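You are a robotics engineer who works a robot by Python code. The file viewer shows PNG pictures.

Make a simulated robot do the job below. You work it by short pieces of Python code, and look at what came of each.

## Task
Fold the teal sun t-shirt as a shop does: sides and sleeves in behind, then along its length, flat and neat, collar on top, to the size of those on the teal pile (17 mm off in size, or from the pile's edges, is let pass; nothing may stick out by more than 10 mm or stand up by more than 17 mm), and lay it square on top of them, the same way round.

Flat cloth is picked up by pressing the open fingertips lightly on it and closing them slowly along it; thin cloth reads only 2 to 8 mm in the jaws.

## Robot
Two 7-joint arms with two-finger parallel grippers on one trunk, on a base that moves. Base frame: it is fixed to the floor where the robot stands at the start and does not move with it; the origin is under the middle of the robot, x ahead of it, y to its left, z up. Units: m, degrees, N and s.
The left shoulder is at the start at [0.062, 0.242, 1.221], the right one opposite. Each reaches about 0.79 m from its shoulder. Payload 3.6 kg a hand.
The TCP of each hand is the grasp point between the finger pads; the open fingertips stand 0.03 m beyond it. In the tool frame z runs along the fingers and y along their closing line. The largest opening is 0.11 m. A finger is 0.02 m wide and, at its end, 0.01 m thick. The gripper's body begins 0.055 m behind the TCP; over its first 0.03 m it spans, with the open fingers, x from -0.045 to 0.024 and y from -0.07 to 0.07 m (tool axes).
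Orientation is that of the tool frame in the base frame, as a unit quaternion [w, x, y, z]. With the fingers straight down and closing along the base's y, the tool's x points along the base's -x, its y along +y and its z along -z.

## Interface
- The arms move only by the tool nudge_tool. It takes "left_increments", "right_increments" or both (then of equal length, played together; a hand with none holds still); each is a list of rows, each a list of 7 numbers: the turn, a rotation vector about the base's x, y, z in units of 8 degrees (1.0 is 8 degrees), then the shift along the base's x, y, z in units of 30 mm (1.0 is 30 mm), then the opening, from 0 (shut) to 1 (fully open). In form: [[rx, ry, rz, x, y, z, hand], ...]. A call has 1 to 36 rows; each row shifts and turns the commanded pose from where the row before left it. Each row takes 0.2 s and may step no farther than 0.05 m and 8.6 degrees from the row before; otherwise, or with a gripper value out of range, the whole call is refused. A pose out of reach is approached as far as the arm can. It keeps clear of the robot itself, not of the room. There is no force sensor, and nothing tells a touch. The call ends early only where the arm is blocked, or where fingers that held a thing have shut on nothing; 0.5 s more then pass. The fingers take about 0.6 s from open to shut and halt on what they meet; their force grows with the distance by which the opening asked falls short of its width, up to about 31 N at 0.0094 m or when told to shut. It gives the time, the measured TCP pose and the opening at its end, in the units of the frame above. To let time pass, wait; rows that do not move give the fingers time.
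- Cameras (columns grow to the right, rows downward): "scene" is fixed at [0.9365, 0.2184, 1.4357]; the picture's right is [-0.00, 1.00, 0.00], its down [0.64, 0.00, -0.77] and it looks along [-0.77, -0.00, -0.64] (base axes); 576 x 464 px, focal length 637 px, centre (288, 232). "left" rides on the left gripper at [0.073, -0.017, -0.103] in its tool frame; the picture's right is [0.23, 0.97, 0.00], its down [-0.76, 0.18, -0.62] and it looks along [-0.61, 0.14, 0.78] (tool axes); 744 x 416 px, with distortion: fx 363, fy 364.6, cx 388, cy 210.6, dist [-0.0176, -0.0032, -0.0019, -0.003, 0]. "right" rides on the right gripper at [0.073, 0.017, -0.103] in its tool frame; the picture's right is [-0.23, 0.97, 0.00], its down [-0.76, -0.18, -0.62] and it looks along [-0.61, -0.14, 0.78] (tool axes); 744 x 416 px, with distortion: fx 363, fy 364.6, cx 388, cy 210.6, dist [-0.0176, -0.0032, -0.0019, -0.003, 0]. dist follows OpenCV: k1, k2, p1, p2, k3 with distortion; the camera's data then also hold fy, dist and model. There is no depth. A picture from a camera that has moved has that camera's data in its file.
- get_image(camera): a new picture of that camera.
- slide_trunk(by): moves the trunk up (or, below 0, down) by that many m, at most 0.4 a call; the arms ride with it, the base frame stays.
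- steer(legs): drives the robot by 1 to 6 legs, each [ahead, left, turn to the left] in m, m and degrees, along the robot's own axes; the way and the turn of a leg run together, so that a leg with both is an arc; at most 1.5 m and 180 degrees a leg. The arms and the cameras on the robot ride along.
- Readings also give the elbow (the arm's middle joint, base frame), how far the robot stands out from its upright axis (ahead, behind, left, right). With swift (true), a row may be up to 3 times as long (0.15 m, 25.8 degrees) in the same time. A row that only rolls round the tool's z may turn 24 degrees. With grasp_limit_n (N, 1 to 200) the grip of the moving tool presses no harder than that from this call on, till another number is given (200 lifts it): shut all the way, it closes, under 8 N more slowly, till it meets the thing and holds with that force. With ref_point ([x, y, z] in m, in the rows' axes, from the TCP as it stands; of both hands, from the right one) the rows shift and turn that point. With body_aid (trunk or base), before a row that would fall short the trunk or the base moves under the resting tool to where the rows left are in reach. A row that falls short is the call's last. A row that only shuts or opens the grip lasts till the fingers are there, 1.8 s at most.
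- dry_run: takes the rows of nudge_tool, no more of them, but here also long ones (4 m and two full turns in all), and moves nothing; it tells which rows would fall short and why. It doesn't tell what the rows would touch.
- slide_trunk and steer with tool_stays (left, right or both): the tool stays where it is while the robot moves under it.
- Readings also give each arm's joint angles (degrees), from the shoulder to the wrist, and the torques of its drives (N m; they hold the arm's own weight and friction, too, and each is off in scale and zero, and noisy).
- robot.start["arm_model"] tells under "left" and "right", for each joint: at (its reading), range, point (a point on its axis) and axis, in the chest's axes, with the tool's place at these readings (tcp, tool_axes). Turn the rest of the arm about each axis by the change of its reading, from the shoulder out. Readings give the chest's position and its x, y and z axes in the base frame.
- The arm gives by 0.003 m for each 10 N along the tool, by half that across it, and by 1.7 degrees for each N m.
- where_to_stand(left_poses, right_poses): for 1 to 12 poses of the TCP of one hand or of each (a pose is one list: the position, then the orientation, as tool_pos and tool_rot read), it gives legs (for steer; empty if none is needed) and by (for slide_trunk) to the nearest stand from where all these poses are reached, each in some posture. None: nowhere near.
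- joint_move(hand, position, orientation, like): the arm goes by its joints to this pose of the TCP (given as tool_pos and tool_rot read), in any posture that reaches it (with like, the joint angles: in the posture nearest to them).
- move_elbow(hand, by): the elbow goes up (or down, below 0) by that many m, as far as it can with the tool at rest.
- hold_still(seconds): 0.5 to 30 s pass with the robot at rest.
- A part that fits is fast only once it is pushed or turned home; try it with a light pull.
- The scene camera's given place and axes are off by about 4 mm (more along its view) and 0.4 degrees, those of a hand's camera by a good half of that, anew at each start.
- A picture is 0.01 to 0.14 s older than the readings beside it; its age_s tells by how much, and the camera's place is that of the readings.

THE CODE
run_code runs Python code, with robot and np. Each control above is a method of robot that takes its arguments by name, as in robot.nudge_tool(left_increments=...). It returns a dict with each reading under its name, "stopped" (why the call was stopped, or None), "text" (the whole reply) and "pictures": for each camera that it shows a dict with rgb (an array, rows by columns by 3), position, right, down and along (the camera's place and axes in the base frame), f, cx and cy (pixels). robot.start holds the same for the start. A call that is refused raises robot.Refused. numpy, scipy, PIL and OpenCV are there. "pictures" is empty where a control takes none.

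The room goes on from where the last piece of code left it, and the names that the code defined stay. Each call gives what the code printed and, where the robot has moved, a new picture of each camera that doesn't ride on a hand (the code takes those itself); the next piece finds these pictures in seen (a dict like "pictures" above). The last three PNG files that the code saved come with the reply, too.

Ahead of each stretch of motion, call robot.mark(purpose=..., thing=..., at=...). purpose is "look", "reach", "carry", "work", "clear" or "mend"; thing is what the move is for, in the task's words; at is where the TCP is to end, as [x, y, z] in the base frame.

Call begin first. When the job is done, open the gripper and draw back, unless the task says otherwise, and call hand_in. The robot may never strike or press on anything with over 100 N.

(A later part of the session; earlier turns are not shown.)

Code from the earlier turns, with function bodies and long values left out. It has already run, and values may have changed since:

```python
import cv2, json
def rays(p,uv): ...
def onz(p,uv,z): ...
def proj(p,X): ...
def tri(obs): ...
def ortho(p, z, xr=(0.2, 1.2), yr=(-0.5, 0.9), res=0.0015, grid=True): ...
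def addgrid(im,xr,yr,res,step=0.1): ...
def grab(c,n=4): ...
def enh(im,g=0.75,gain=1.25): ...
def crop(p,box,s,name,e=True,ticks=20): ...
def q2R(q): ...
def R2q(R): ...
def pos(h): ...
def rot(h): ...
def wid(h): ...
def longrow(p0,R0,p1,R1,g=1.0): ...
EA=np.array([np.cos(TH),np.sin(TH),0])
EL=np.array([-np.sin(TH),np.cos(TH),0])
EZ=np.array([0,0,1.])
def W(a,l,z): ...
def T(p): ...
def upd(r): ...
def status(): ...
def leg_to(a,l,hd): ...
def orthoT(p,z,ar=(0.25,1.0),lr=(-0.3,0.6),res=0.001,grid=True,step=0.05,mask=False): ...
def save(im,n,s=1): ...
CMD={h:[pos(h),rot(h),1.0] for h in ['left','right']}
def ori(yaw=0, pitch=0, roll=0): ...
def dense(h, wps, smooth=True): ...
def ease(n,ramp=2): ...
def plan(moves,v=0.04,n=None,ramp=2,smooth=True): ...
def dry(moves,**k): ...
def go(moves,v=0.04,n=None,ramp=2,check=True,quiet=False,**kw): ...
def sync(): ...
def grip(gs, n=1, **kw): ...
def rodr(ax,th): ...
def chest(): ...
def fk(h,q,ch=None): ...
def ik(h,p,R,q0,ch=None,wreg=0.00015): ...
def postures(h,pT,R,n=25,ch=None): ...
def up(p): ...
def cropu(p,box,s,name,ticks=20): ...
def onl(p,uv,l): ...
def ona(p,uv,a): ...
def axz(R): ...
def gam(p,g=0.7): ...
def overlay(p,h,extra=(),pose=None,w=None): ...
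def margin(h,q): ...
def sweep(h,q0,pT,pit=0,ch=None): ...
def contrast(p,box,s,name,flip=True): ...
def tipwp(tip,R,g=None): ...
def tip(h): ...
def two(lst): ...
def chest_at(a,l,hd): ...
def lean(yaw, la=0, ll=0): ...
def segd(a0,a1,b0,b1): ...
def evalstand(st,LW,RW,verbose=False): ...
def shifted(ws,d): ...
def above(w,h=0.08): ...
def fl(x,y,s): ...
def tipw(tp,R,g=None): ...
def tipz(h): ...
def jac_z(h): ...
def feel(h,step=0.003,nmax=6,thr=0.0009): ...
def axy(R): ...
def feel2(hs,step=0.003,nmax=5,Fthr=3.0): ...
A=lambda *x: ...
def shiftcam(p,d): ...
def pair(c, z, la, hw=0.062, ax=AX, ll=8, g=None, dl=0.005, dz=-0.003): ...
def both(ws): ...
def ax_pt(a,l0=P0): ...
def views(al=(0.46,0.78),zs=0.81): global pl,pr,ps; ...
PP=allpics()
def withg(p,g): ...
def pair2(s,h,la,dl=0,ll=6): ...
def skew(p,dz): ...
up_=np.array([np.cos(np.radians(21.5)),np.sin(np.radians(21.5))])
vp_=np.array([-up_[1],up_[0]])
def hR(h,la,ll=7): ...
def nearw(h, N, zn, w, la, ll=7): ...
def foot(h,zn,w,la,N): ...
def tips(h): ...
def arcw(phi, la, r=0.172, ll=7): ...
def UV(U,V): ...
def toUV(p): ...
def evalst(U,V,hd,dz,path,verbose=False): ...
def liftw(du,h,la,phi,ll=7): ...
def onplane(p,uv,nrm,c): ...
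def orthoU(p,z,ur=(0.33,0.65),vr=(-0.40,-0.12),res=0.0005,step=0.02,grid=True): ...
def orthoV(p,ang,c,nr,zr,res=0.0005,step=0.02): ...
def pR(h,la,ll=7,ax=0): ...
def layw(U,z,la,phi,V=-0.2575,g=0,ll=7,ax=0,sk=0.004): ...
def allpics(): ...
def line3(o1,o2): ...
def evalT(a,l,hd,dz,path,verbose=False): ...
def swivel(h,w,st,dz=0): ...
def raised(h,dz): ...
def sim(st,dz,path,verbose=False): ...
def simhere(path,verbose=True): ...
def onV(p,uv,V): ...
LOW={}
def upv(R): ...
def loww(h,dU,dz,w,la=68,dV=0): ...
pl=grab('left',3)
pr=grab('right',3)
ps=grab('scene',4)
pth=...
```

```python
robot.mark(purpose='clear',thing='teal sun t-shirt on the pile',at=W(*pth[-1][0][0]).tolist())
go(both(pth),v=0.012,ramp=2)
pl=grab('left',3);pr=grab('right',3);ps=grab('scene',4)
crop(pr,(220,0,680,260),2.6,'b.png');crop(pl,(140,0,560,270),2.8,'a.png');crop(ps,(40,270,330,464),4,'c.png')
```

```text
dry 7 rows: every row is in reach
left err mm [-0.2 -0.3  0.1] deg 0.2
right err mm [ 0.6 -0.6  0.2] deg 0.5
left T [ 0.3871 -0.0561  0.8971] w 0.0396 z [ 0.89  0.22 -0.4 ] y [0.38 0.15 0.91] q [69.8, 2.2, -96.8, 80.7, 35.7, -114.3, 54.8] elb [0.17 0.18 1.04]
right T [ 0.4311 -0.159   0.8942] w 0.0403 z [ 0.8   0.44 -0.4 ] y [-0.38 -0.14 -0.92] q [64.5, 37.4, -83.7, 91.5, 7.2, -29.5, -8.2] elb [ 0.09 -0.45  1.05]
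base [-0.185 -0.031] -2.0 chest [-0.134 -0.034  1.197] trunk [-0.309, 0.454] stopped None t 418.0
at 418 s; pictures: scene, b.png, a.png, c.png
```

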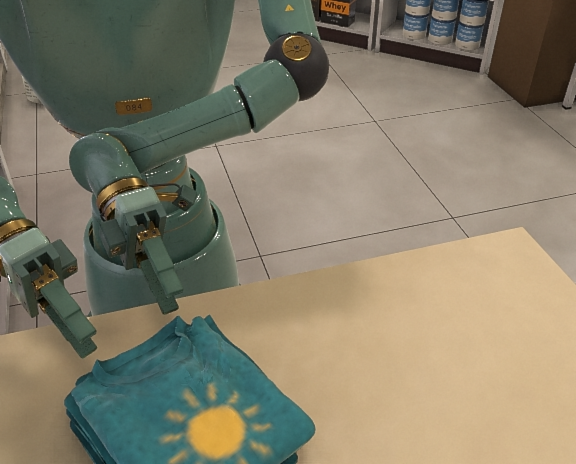

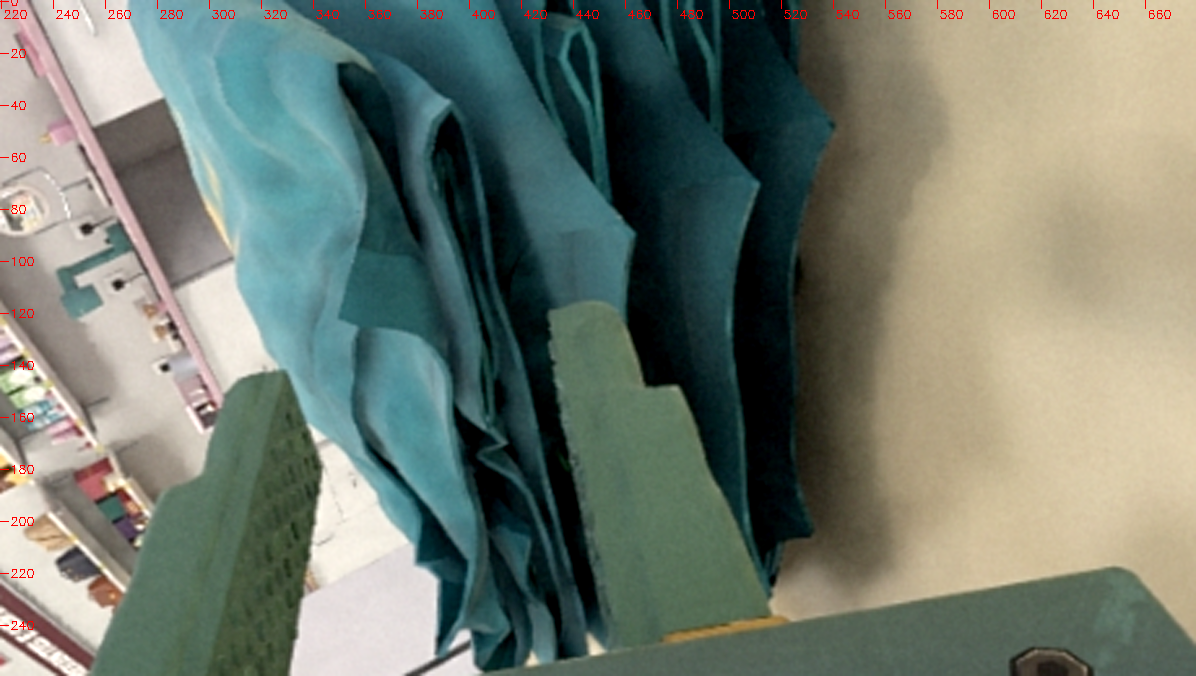

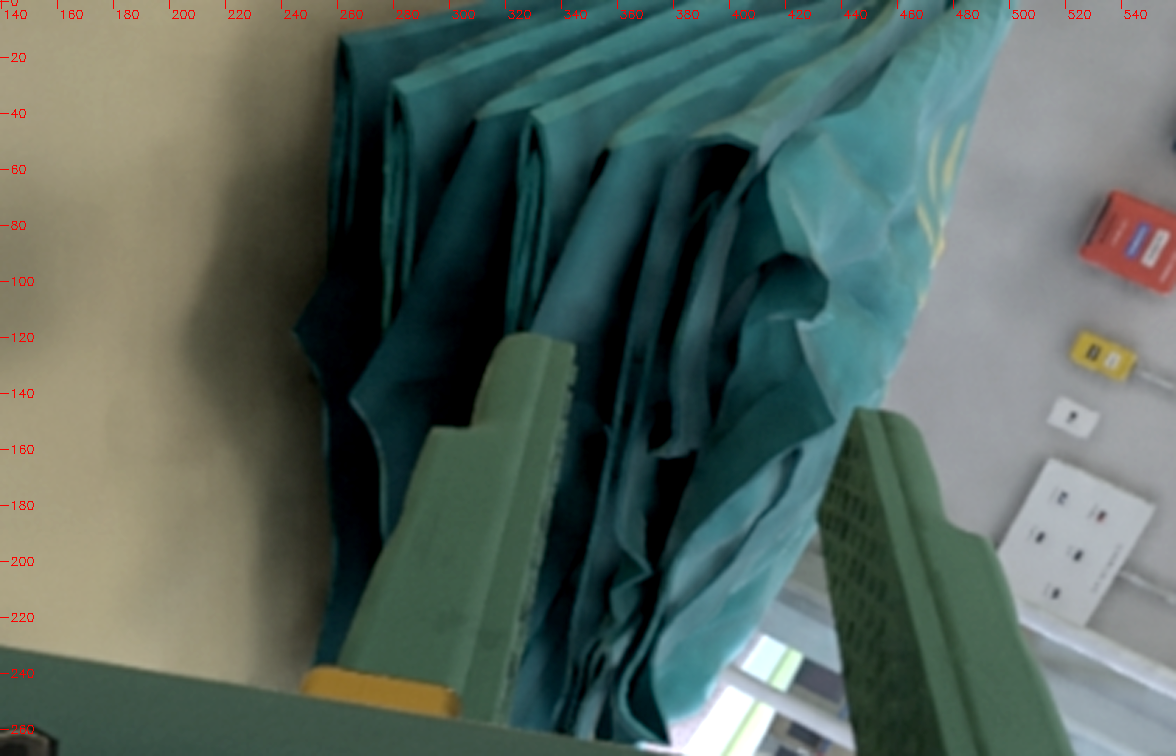

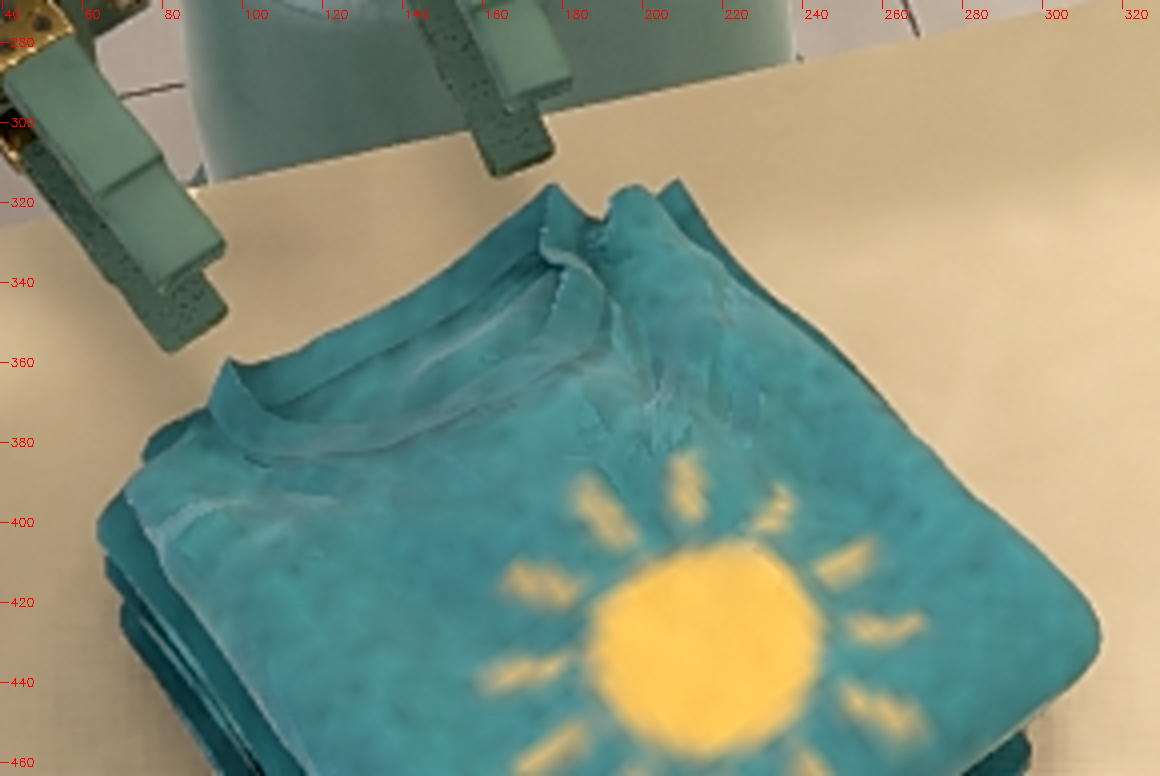

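```python
PP['rel']=(pl,pr,ps)
pts={'neckL':[(437,150),(388,252),(178,315)],'neckR':[(378,265),(350,122),(97,359)],'shL':[(433,95),(404,257),(197,316)],'shR':[None,(350,24),(71,392)],'hemL':[(409,53),None,(209,314)],'pile neckR':[None,(463,89),(87,373)],'pile shL':[(357,53),None,(202,325)]}
for k,(a,b,c) in pts.items():
    s=k
    if a and b: X,e=tri([(pl,A(*a)),(pr,A(*b))]);s+=f' LR {toUV(T(X)).round(4)} {np.round(e,0).tolist()}'
    if a: X,e=tri([(pl,A(*a)),(ps,A(*c))]);s+=f' LS {toUV(T(X)).round(4)} {np.round(e,0).tolist()}'
    if b: X,e=tri([(pr,A(*b)),(ps,A(*c))]);s+=f' RS {toUV(T(X)).round(4)} {np.round(e,0).tolist()}'
    print(s)
save(np.hstack([orthoU(PP['scene_pile'],0.848),orthoU(ps,0.872)]),'o.png',1.2)
def side(p,V,ur=(0.34,0.64),zr=(0.79,0.93),res=0.0004):
    Zs=np.arange(zr[1],zr[0],-res);Us=np.arange(ur[1],ur[0],-res);U_,Z_=np.meshgrid(Us,Zs)
    al=U_.reshape(-1,1)*up_+V*vp_;X=al[:,:1]*EA+al[:,1:]*EL+Z_.reshape(-1,1)*EZ
    uv,dep,r2=proj(p,X);uv[(dep<=0.01)|(r2>2.2)]=-10
    im=np.ascontiguousarray(enh(cv2.remap(p['rgb'],uv[:,0].reshape(Z_.shape).astype(np.float32),uv[:,1].reshape(Z_.shape).astype(np.float32),cv2.INTER_CUBIC)))
    return addgrid(im,zr,ur,res,0.02)
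save(np.vstack([np.hstack([side(pl,-0.175),side(pl,-0.24)]),np.hstack([side(pr,-0.345),side(pr,-0.28)])]),'a.png',1.1)
print(toUV(T(pl['position'])),toUV(T(pr['position'])))
```

```text
neckL LR [[ 0.3994 -0.2092  0.8955]] [[-7.0, -3.0], [-6.0, 2.0]] LS [[ 0.4013 -0.2067  0.899 ]] [[2.0, -6.0], [-3.0, -0.0]] RS [[ 0.4006 -0.2041  0.8929]] [[-1.0, 4.0], [-0.0, 2.0]]
neckR LR [[ 0.394  -0.3076  0.8898]] [[-3.0, -1.0], [-5.0, 2.0]] LS [[ 0.3945 -0.3039  0.8911]] [[-0.0, -4.0], [-2.0, -1.0]] RS [[ 0.3963 -0.3039  0.8879]] [[-0.0, 5.0], [-1.0, 2.0]]
shL LR [[ 0.4066 -0.1875  0.8841]] [[-6.0, -2.0], [-4.0, 1.0]] LS [[ 0.407  -0.1852  0.8872]] [[2.0, -4.0], [-2.0, 0.0]] RS [[ 0.4067 -0.1835  0.8824]] [[-1.0, 4.0], [-0.0, 2.0]]
shR RS [[ 0.4049 -0.3407  0.8719]] [[0.0, 2.0], [-1.0, 1.0]]
hemL LS [[ 0.4008 -0.1677  0.8727]] [[4.0, -8.0], [-3.0, 1.0]]
pile neckR RS [[ 0.3691 -0.3122  0.844 ]] [[-0.0, 4.0], [-1.0, 1.0]]
pile shL LS [[ 0.3934 -0.1743  0.8518]] [[2.0, -6.0], [-2.0, 0.0]]
[[ 0.24699368 -0.10926689  0.9192    ]] [[ 0.25023777 -0.38939254  0.9148    ]]
at 418 s; pictures: o.png, a.png
```

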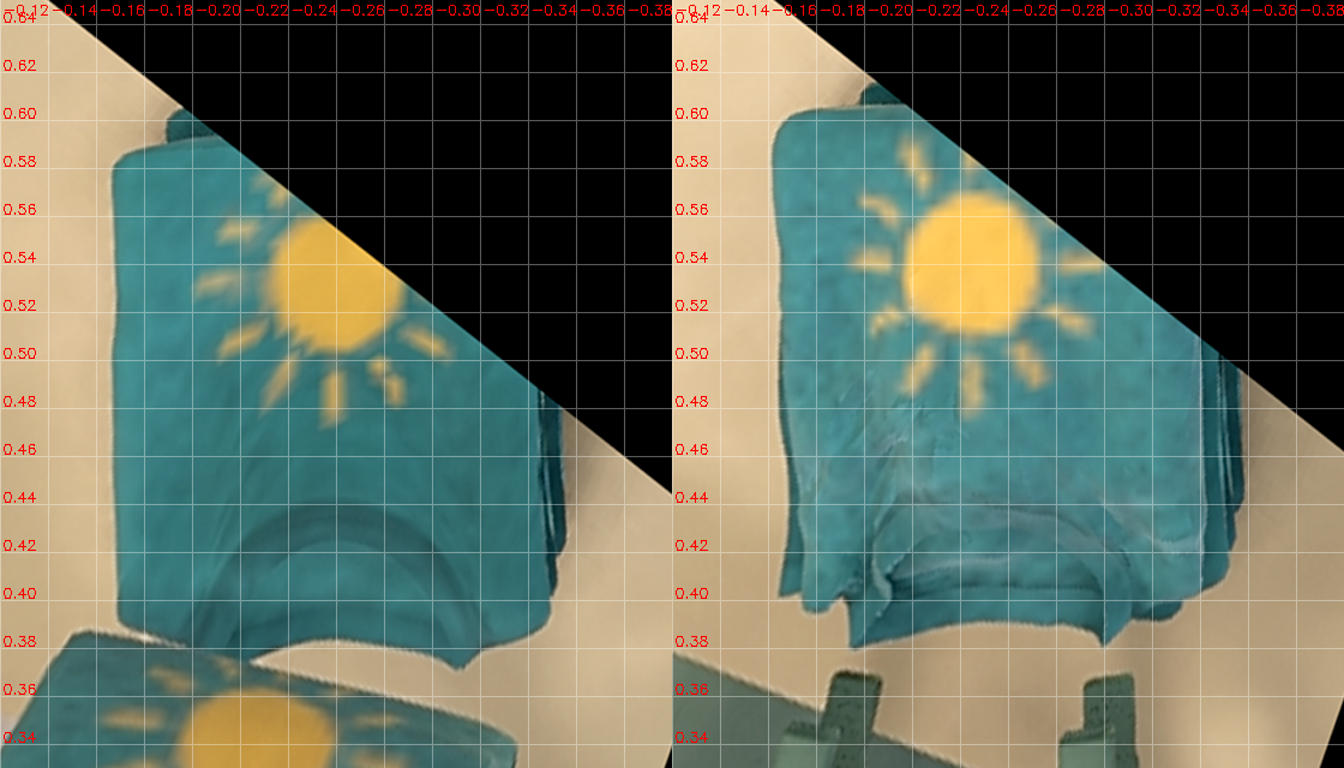

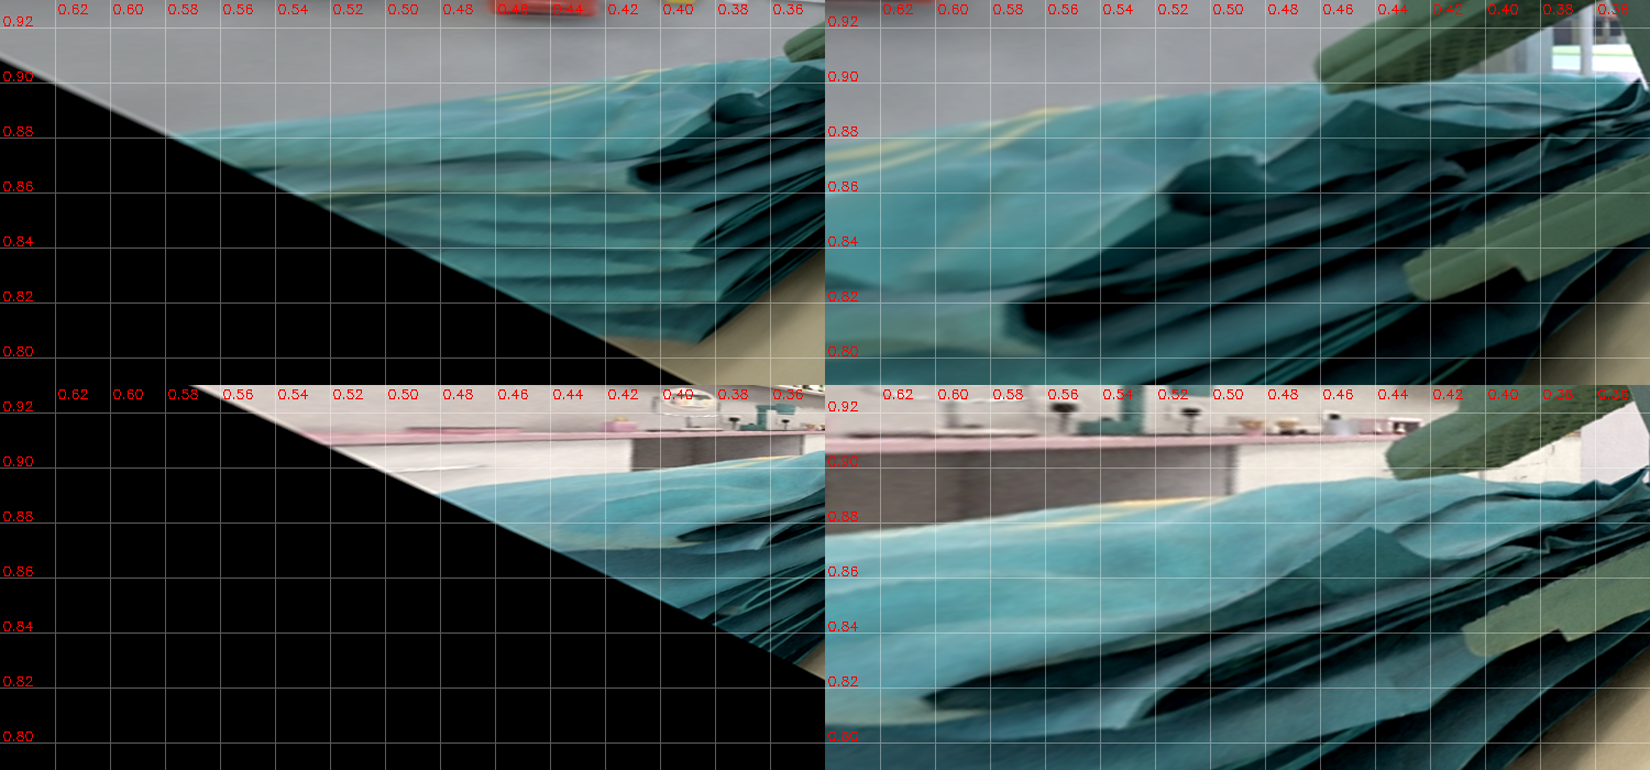

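```python
def tw(h,U,V,z,la=66,g=0,ll=7,ax=0): return tipw(A(*UV(U,V),z),pR(h,la,ll,ax),g)
VL,VR=-0.203,-0.309
pth=[(tw('left',0.37,VL,0.912,g=0.1),tw('right',0.37,VR+0.004,0.908,g=0.1)),(tw('left',0.405,VL,0.917),tw('right',0.405,VR,0.911)),(tw('left',0.43,VL,0.905),tw('right',0.428,VR,0.90)),(tw('left',0.421,VL,0.883),tw('right',0.42,VR,0.88))]
simhere(pth)
robot.mark(purpose='work',thing='smooth the collar of the teal sun t-shirt flat',at=W(*pth[-1][0][0]).tolist())
go(both(pth),v=0.016,ramp=2)
pl=grab('left',3);pr=grab('right',3);ps=grab('scene',4)
crop(pr,(220,0,680,260),2.6,'b.png');crop(pl,(140,0,560,270),2.8,'a.png');crop(ps,(40,270,330,464),4,'c.png')
```

```text
[  72.    2.  -94.   82.   38. -117.   53.] [ 69.  39. -86.  95.  13. -31.  -9.] [ 0.099 -0.459  1.07 ] [np.float64(0.0), np.float64(0.0)]
[  75.    3.  -95.   78.   37. -109.   49.] [ 73.  34. -88.  85.  16. -27. -12.] [ 0.12  -0.437  1.078] [np.float64(0.0), np.float64(0.0)]
[  76.    3.  -97.   72.   35. -101.   47.] [ 73.  30. -89.  77.  15. -23. -13.] [ 0.131 -0.415  1.075] [np.float64(0.0), np.float64(0.0)]
[  74.    2.  -99.   70.   33. -100.   49.] [ 69.  30. -87.  77.  11. -22. -13.] [ 0.123 -0.415  1.059] [np.float64(0.0), np.float64(0.0)]
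dry 10 rows: every row is in reach
left err mm [-0.  -0.4 -0.1] deg 0.4
right err mm [ 0.4 -0.6 -0.5] deg 0.1
left T [ 0.4394 -0.0415  0.895 ] w 0.0 z [ 0.89  0.22 -0.4 ] y [0.38 0.15 0.92] q [73.6, 1.3, -98.3, 70.2, 33.1, -100.7, 48.5] elb [0.18 0.17 1.06]
right T [ 0.4805 -0.1475  0.8916] w 0.0 z [ 0.8   0.45 -0.4 ] y [-0.38 -0.15 -0.91] q [69.1, 29.8, -86.2, 76.9, 11.2, -21.6, -13.5] elb [ 0.12 -0.42  1.06]
base [-0.185 -0.031] -2.0 chest [-0.134 -0.034  1.196] trunk [-0.309, 0.454] stopped None t 420.4
at 420 s; pictures: scene, b.png, a.png, c.png
```

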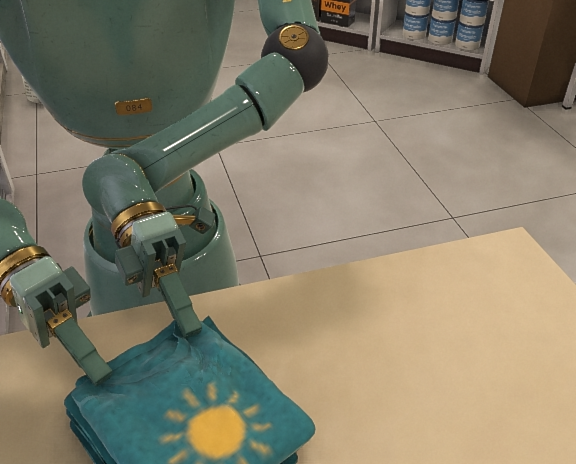

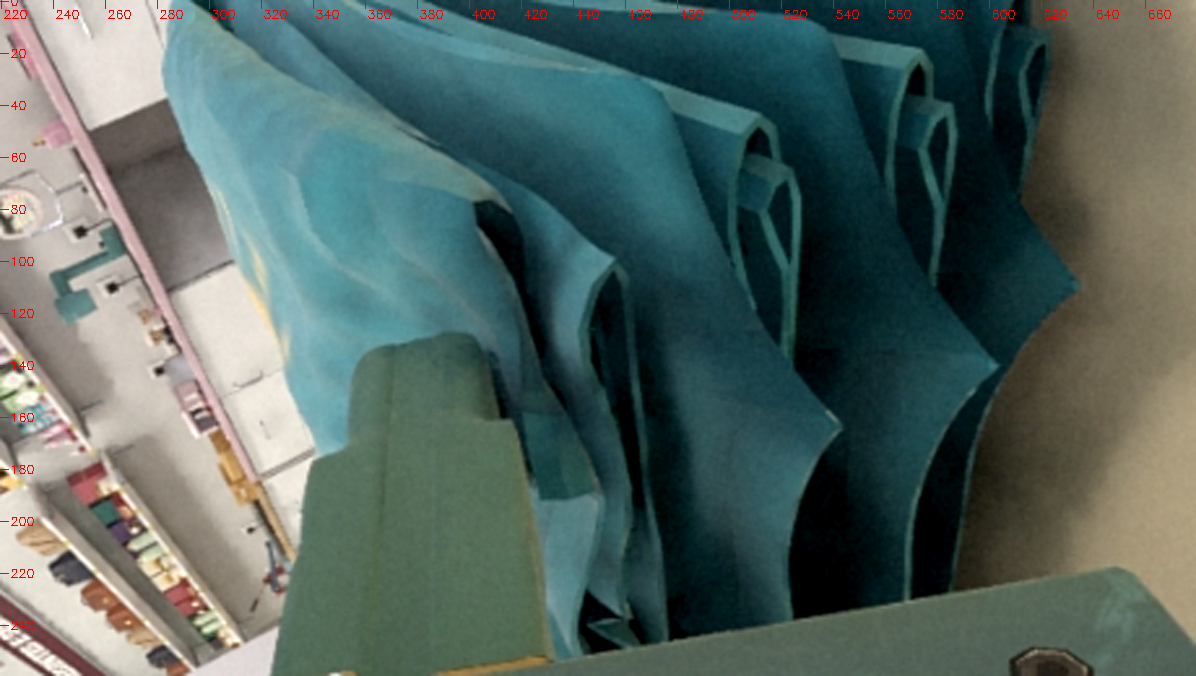

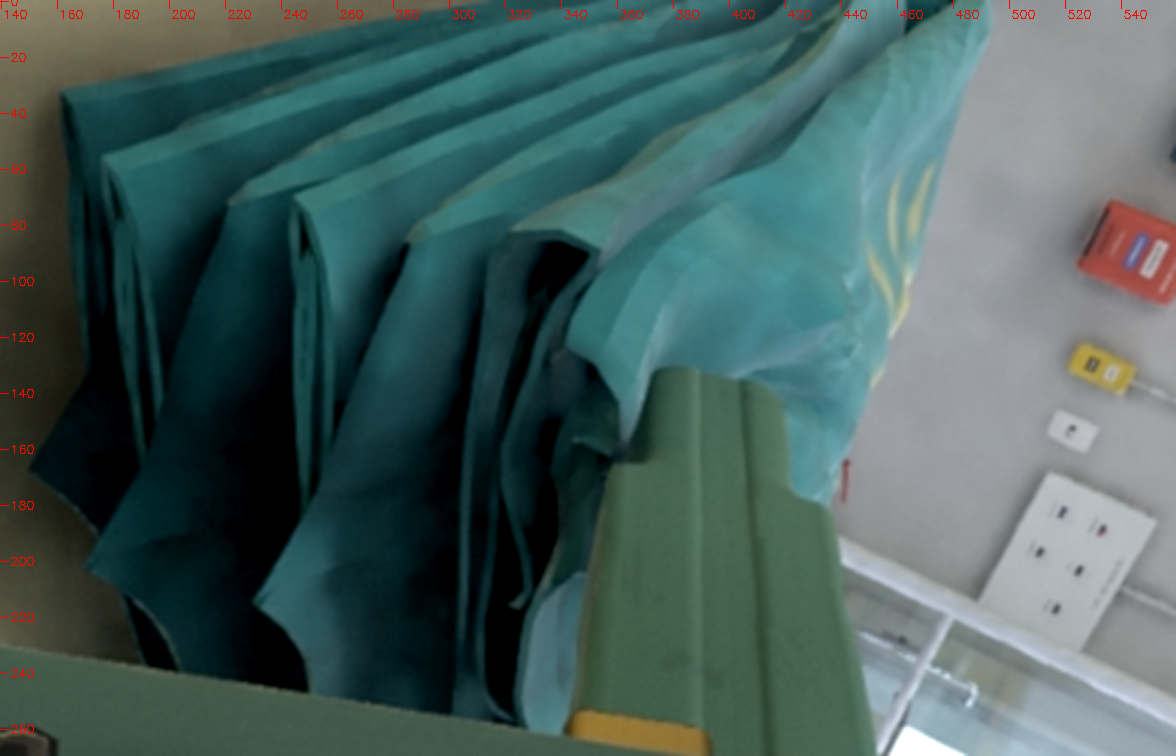

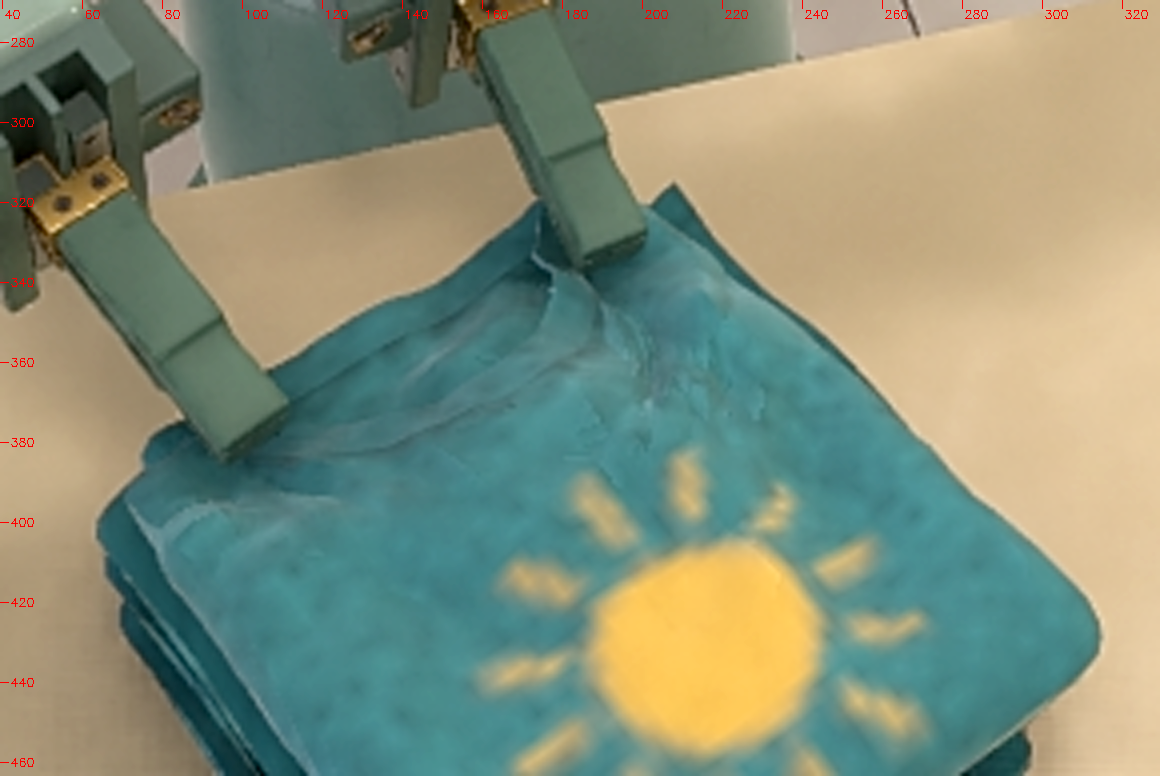

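```python
go(both([(tw('left',0.414,VL,0.876),tw('right',0.414,VR,0.873))]),n=2,ramp=0,quiet=True)
feel2(['left','right'],step=0.003,nmax=4,Fthr=2.0)
print(toUV(tipz('left')),toUV(tipz('right')))
pl=grab('left',3);pr=grab('right',3);ps=grab('scene',4)
crop(pr,(220,0,680,260),2.6,'b.png');crop(pl,(140,0,560,270),2.8,'a.png');crop(ps,(40,270,330,464),4,'c.png')
```

```text
dry 2 rows: every row is in reach
left tip z 0.8736 err mm 0.5 0.3 F 0.6
right tip z 0.8704 err mm 0.4 -0.1 F 1.1
left tip z 0.8704 err mm 0.3 0.3 F 0.9
right tip z 0.8673 err mm 0.2 -0.1 F 1.3
left tip z 0.8678 err mm 0.7 0.3 F 2.6
right tip z 0.8648 err mm 0.7 -0.1 F 1.8
right tip z 0.8617 err mm 0.6 -0.1 F 3.1
[[ 0.41365536 -0.20358249  0.86777445]] [[ 0.41438744 -0.30908987  0.86166841]]
at 425 s; pictures: scene, b.png, a.png, c.png
```

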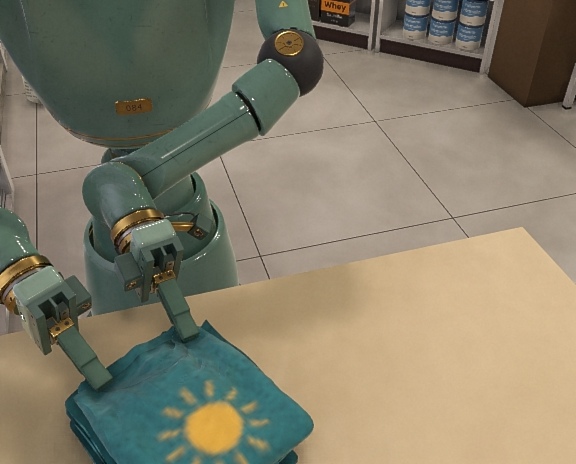

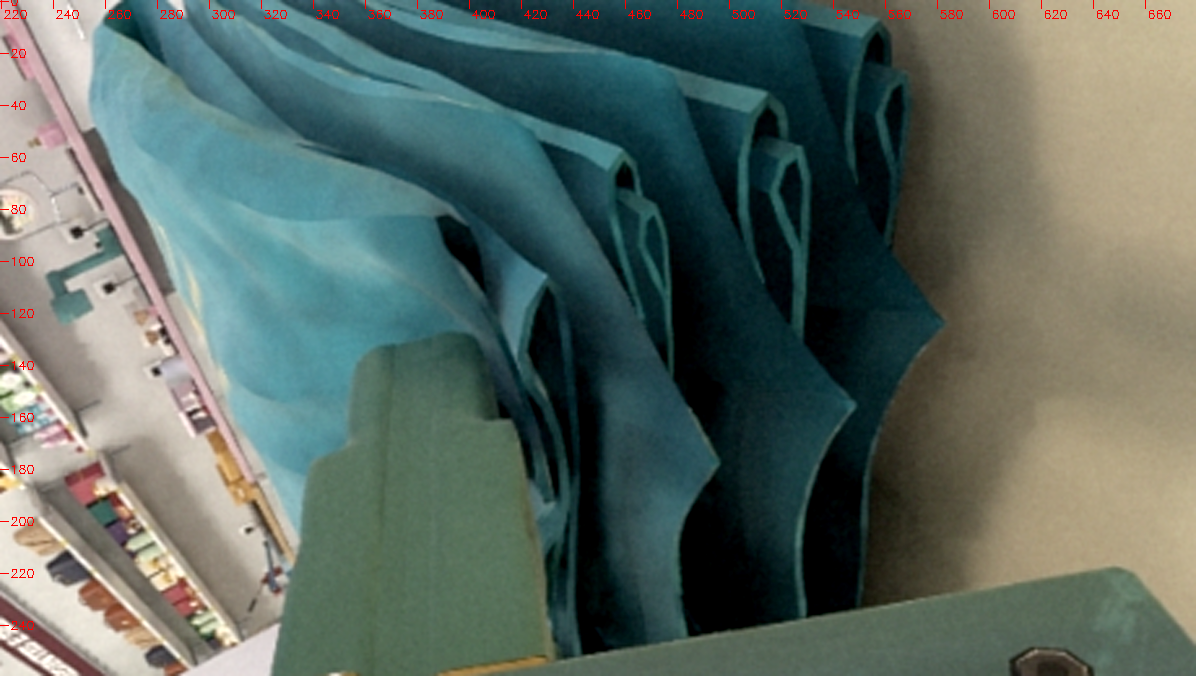

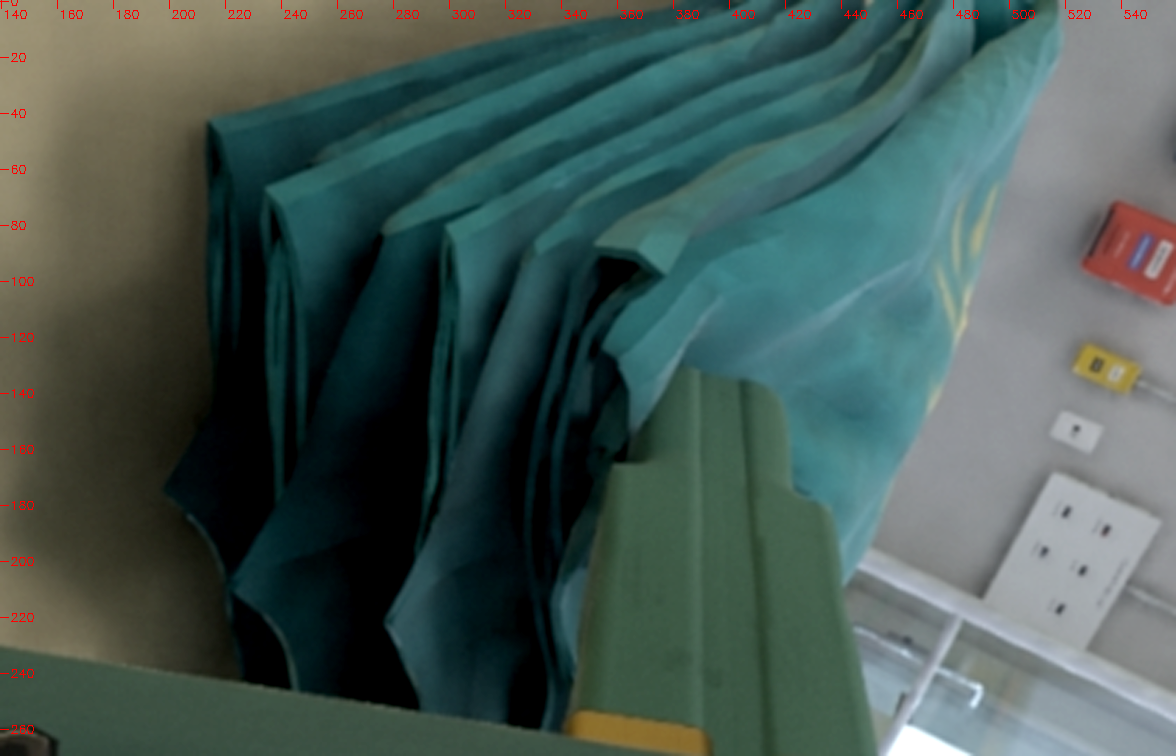

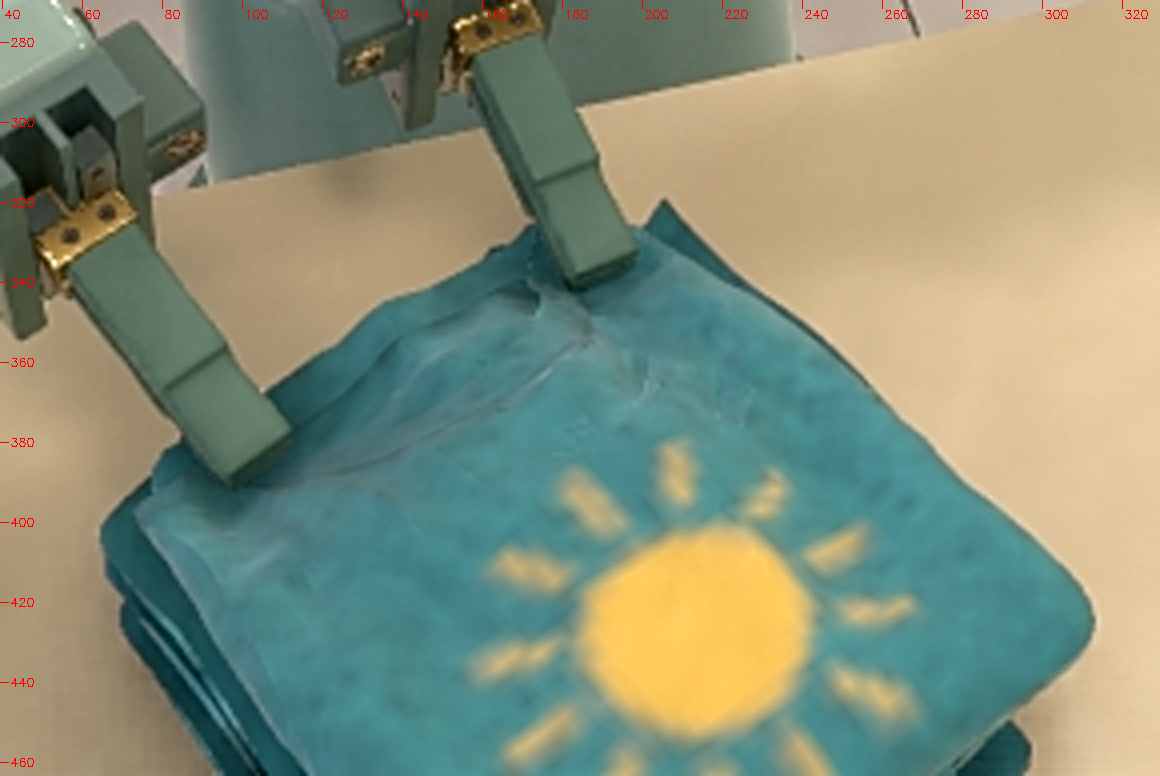

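```python
PP['pressed']=(pl,pr,ps)
go(both([(tw('left',0.402,VL+0.001,0.8675),tw('right',0.402,VR-0.001,0.863))]),n=4,ramp=0,quiet=True)
print(toUV(tipz('left')),toUV(tipz('right')))
pl=grab('left',3);pr=grab('right',3);ps=grab('scene',4)
crop(pr,(220,0,680,260),2.6,'b.png');crop(pl,(140,0,560,270),2.8,'a.png');crop(ps,(40,270,330,464),4,'c.png')
```

```text
dry 4 rows: every row is in reach
[[ 0.40157217 -0.20254547  0.86726033]] [[ 0.40188072 -0.31078253  0.8630977 ]]
at 427 s; pictures: scene, b.png, a.png, c.png
```

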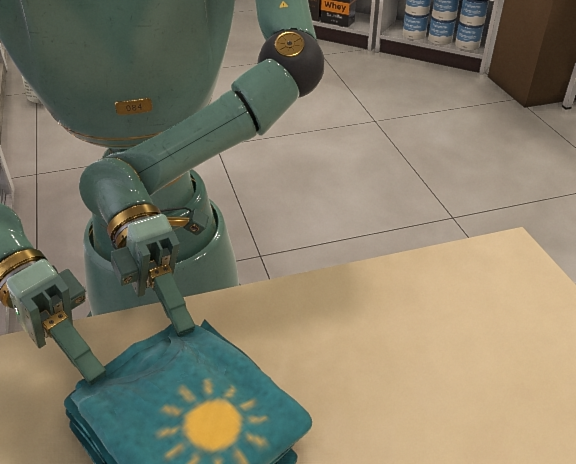

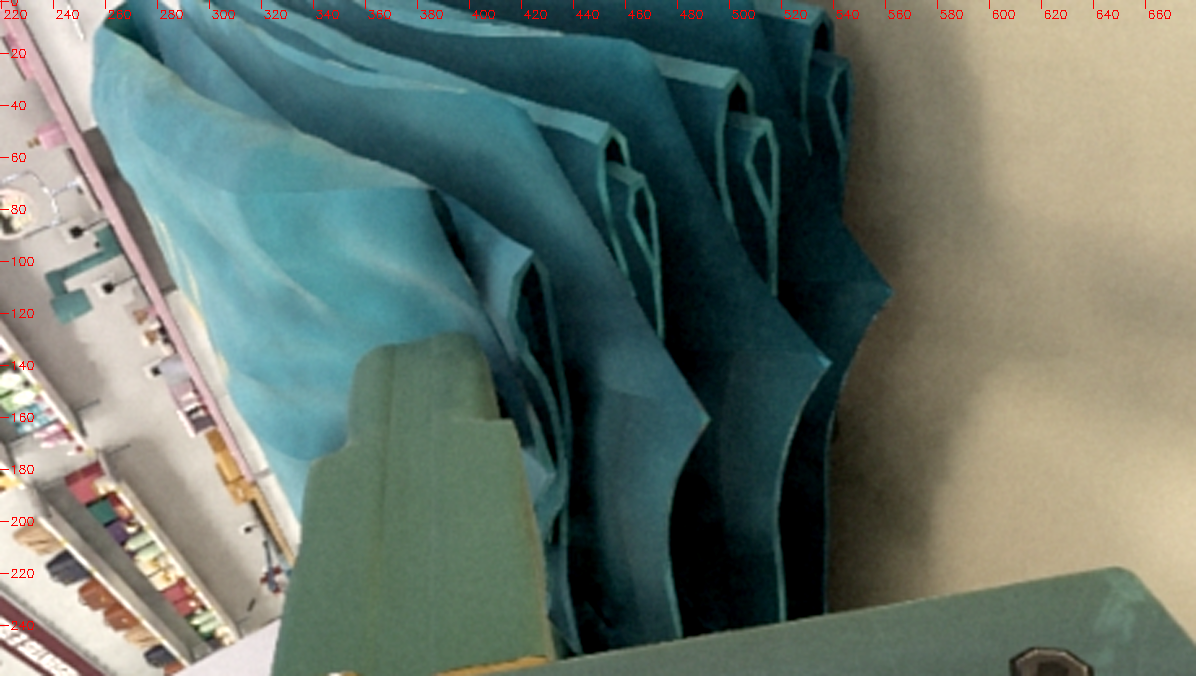

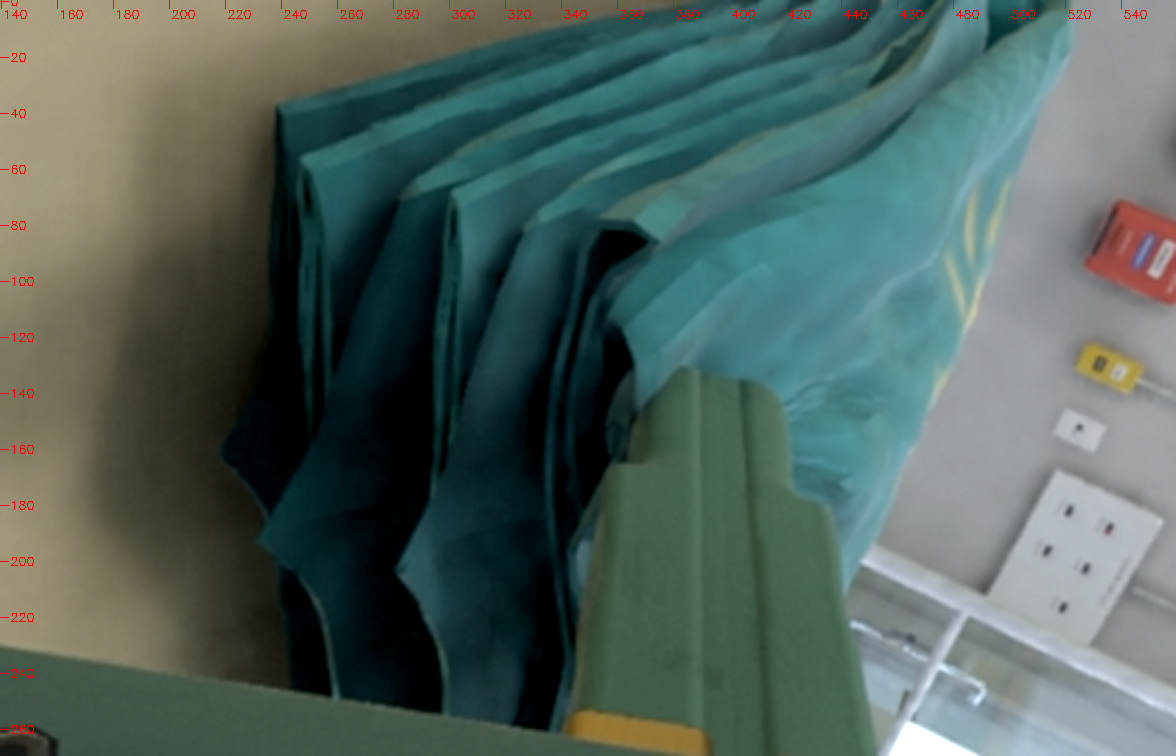

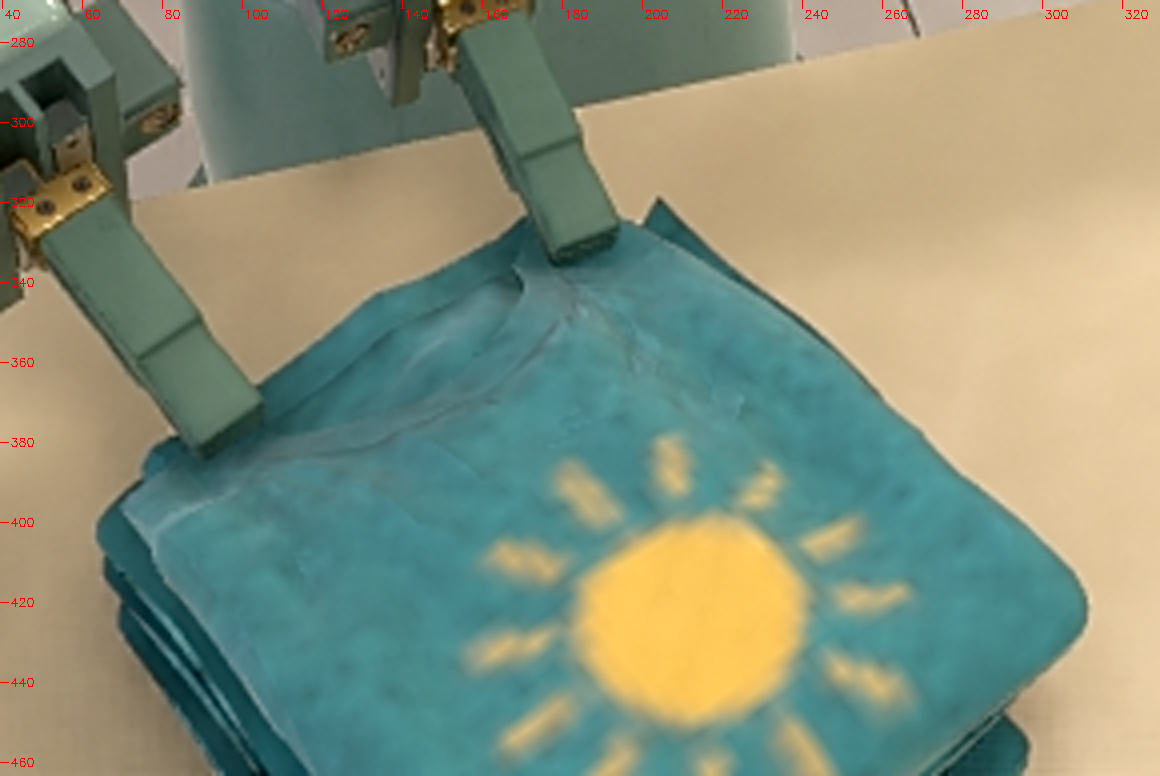

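```python
p0=PP['rel'];p1=PP['pressed']
print('R rel    ',onV(p0[1],[(463,89),(511,70),(540,48)],-0.3125))
print('R pressed',onV(p1[1],[(496,178),(548,155),(583,123)],-0.3125))
print('R now    ',onV(pr,[(492,161),(539,139),(562,112)],-0.3125))
print('L rel    ',onV(p0[0],[(264,142),(245,118)],-0.217))
print('L pressed',onV(p1[0],[(278,222),(223,211),(199,175)],-0.217))
print('L now    ',onV(pl,[(282,203),(233,193),(219,162)],-0.217))
print('hemR',onV(p0[1],[(393,39)],-0.325),onV(p1[1],[(429,105)],-0.325),onV(pr,[(424,96)],-0.325))
print('shR',onV(p0[1],[(350,24)],-0.341),onV(p1[1],[(388,83)],-0.341),onV(pr,[(383,72)],-0.341))
print('hemL',onV(p0[0],[(409,53)],-0.172),onV(p1[0],[(377,96)],-0.172),onV(pl,[(373,85)],-0.172))
save(np.hstack([orthoU(PP['scene_pile'],0.85),orthoU(p0[2],0.876),orthoU(ps,0.876)]),'o.png',1.0)
```

```text
R rel     [[ 0.371 -0.313  0.843]
 [ 0.368 -0.312  0.82 ]
 [ 0.374 -0.313  0.8  ]]
R pressed [[ 0.37  -0.313  0.84 ]
 [ 0.368 -0.312  0.82 ]
 [ 0.374 -0.312  0.8  ]]
R now     [[ 0.367 -0.313  0.836]
 [ 0.366 -0.313  0.816]
 [ 0.373 -0.313  0.799]]
L rel     [[ 0.357 -0.217  0.83 ]
 [ 0.366 -0.217  0.812]]
L pressed [[ 0.365 -0.217  0.849]
 [ 0.358 -0.217  0.832]
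 [ 0.367 -0.217  0.813]]
L now     [[ 0.362 -0.217  0.844]
 [ 0.355 -0.217  0.827]
 [ 0.365 -0.217  0.812]]
hemR [[ 0.415 -0.325  0.851]] [[ 0.407 -0.325  0.843]] [[ 0.405 -0.325  0.841]]
shR [[ 0.407 -0.341  0.871]] [[ 0.404 -0.341  0.857]] [[ 0.405 -0.341  0.855]]
hemL [[ 0.403 -0.172  0.872]] [[ 0.394 -0.172  0.865]] [[ 0.389 -0.172  0.86 ]]
at 427 s; pictures: o.png
```

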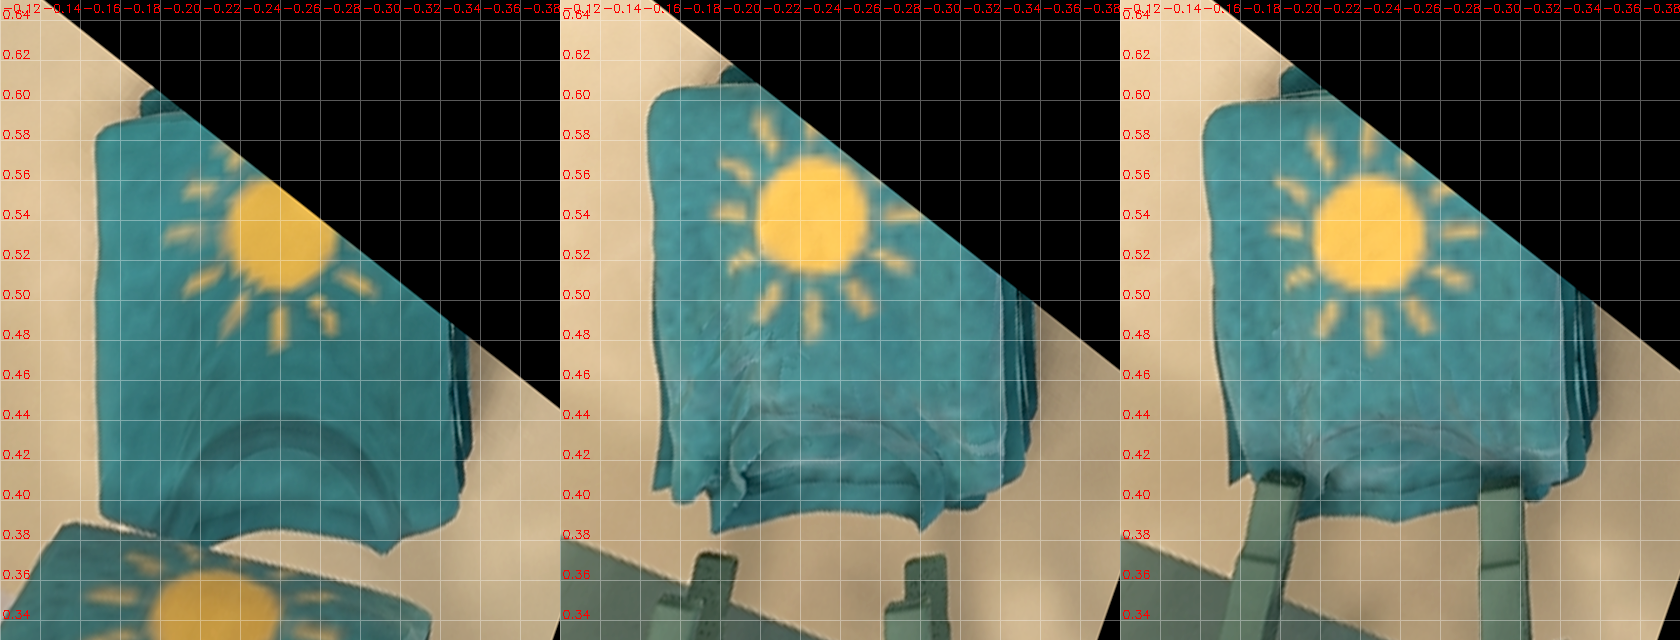

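```python
pth=[(tw('left',0.392,VL+0.002,0.872),tw('right',0.392,VR-0.001,0.868)),(tw('left',0.378,VL+0.002,0.879),tw('right',0.378,VR,0.875)),(tw('left',0.36,VL,0.885),tw('right',0.362,VR+0.006,0.881))]
simhere(pth)
go(both(pth),v=0.008,ramp=1,quiet=True)
print(toUV(tipz('left')),toUV(tipz('right')));status()
pl=grab('left',3);pr=grab('right',3);ps=grab('scene',4)
crop(pr,(220,0,680,260),2.6,'b.png');crop(pl,(140,0,560,270),2.8,'a.png');crop(ps,(40,270,330,464),4,'c.png')
```

```text
[  71.    1.  -99.   74.   34. -106.   52.] [ 64.  34. -83.  83.   8. -24. -12.] [ 0.103 -0.433  1.044] [np.float64(0.0), np.float64(0.0)]
[  70.    1.  -98.   77.   35. -110.   53.] [ 64.  36. -83.  88.   8. -27. -12.] [ 0.095 -0.445  1.046] [np.float64(0.0), np.float64(0.0)]
[  69.    1.  -96.   80.   36. -115.   55.] [ 63.  39. -82.  93.   9. -30. -11.] [ 0.087 -0.456  1.046] [np.float64(0.0), np.float64(0.0)]
dry 7 rows: every row is in reach
[[ 0.35983926 -0.20317385  0.88508316]] [[ 0.36251952 -0.30363579  0.88081298]]
left T [ 0.3826 -0.0638  0.8972] w 0.0 z [ 0.89  0.22 -0.4 ] y [0.38 0.14 0.91] q [68.5, 0.7, -95.3, 79.8, 35.0, -115.6, 54.0] elb [0.16 0.17 1.04]
right T [ 0.4246 -0.1631  0.8929] w 0.0 z [ 0.8   0.45 -0.4 ] y [-0.38 -0.15 -0.91] q [62.7, 38.6, -81.9, 93.0, 8.7, -29.6, -11.1] elb [ 0.09 -0.46  1.05]
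base [-0.185 -0.031] -2.0 chest [-0.134 -0.034  1.196] trunk [-0.309, 0.454] stopped None t 429.3
at 429 s; pictures: scene, b.png, a.png, c.png
```

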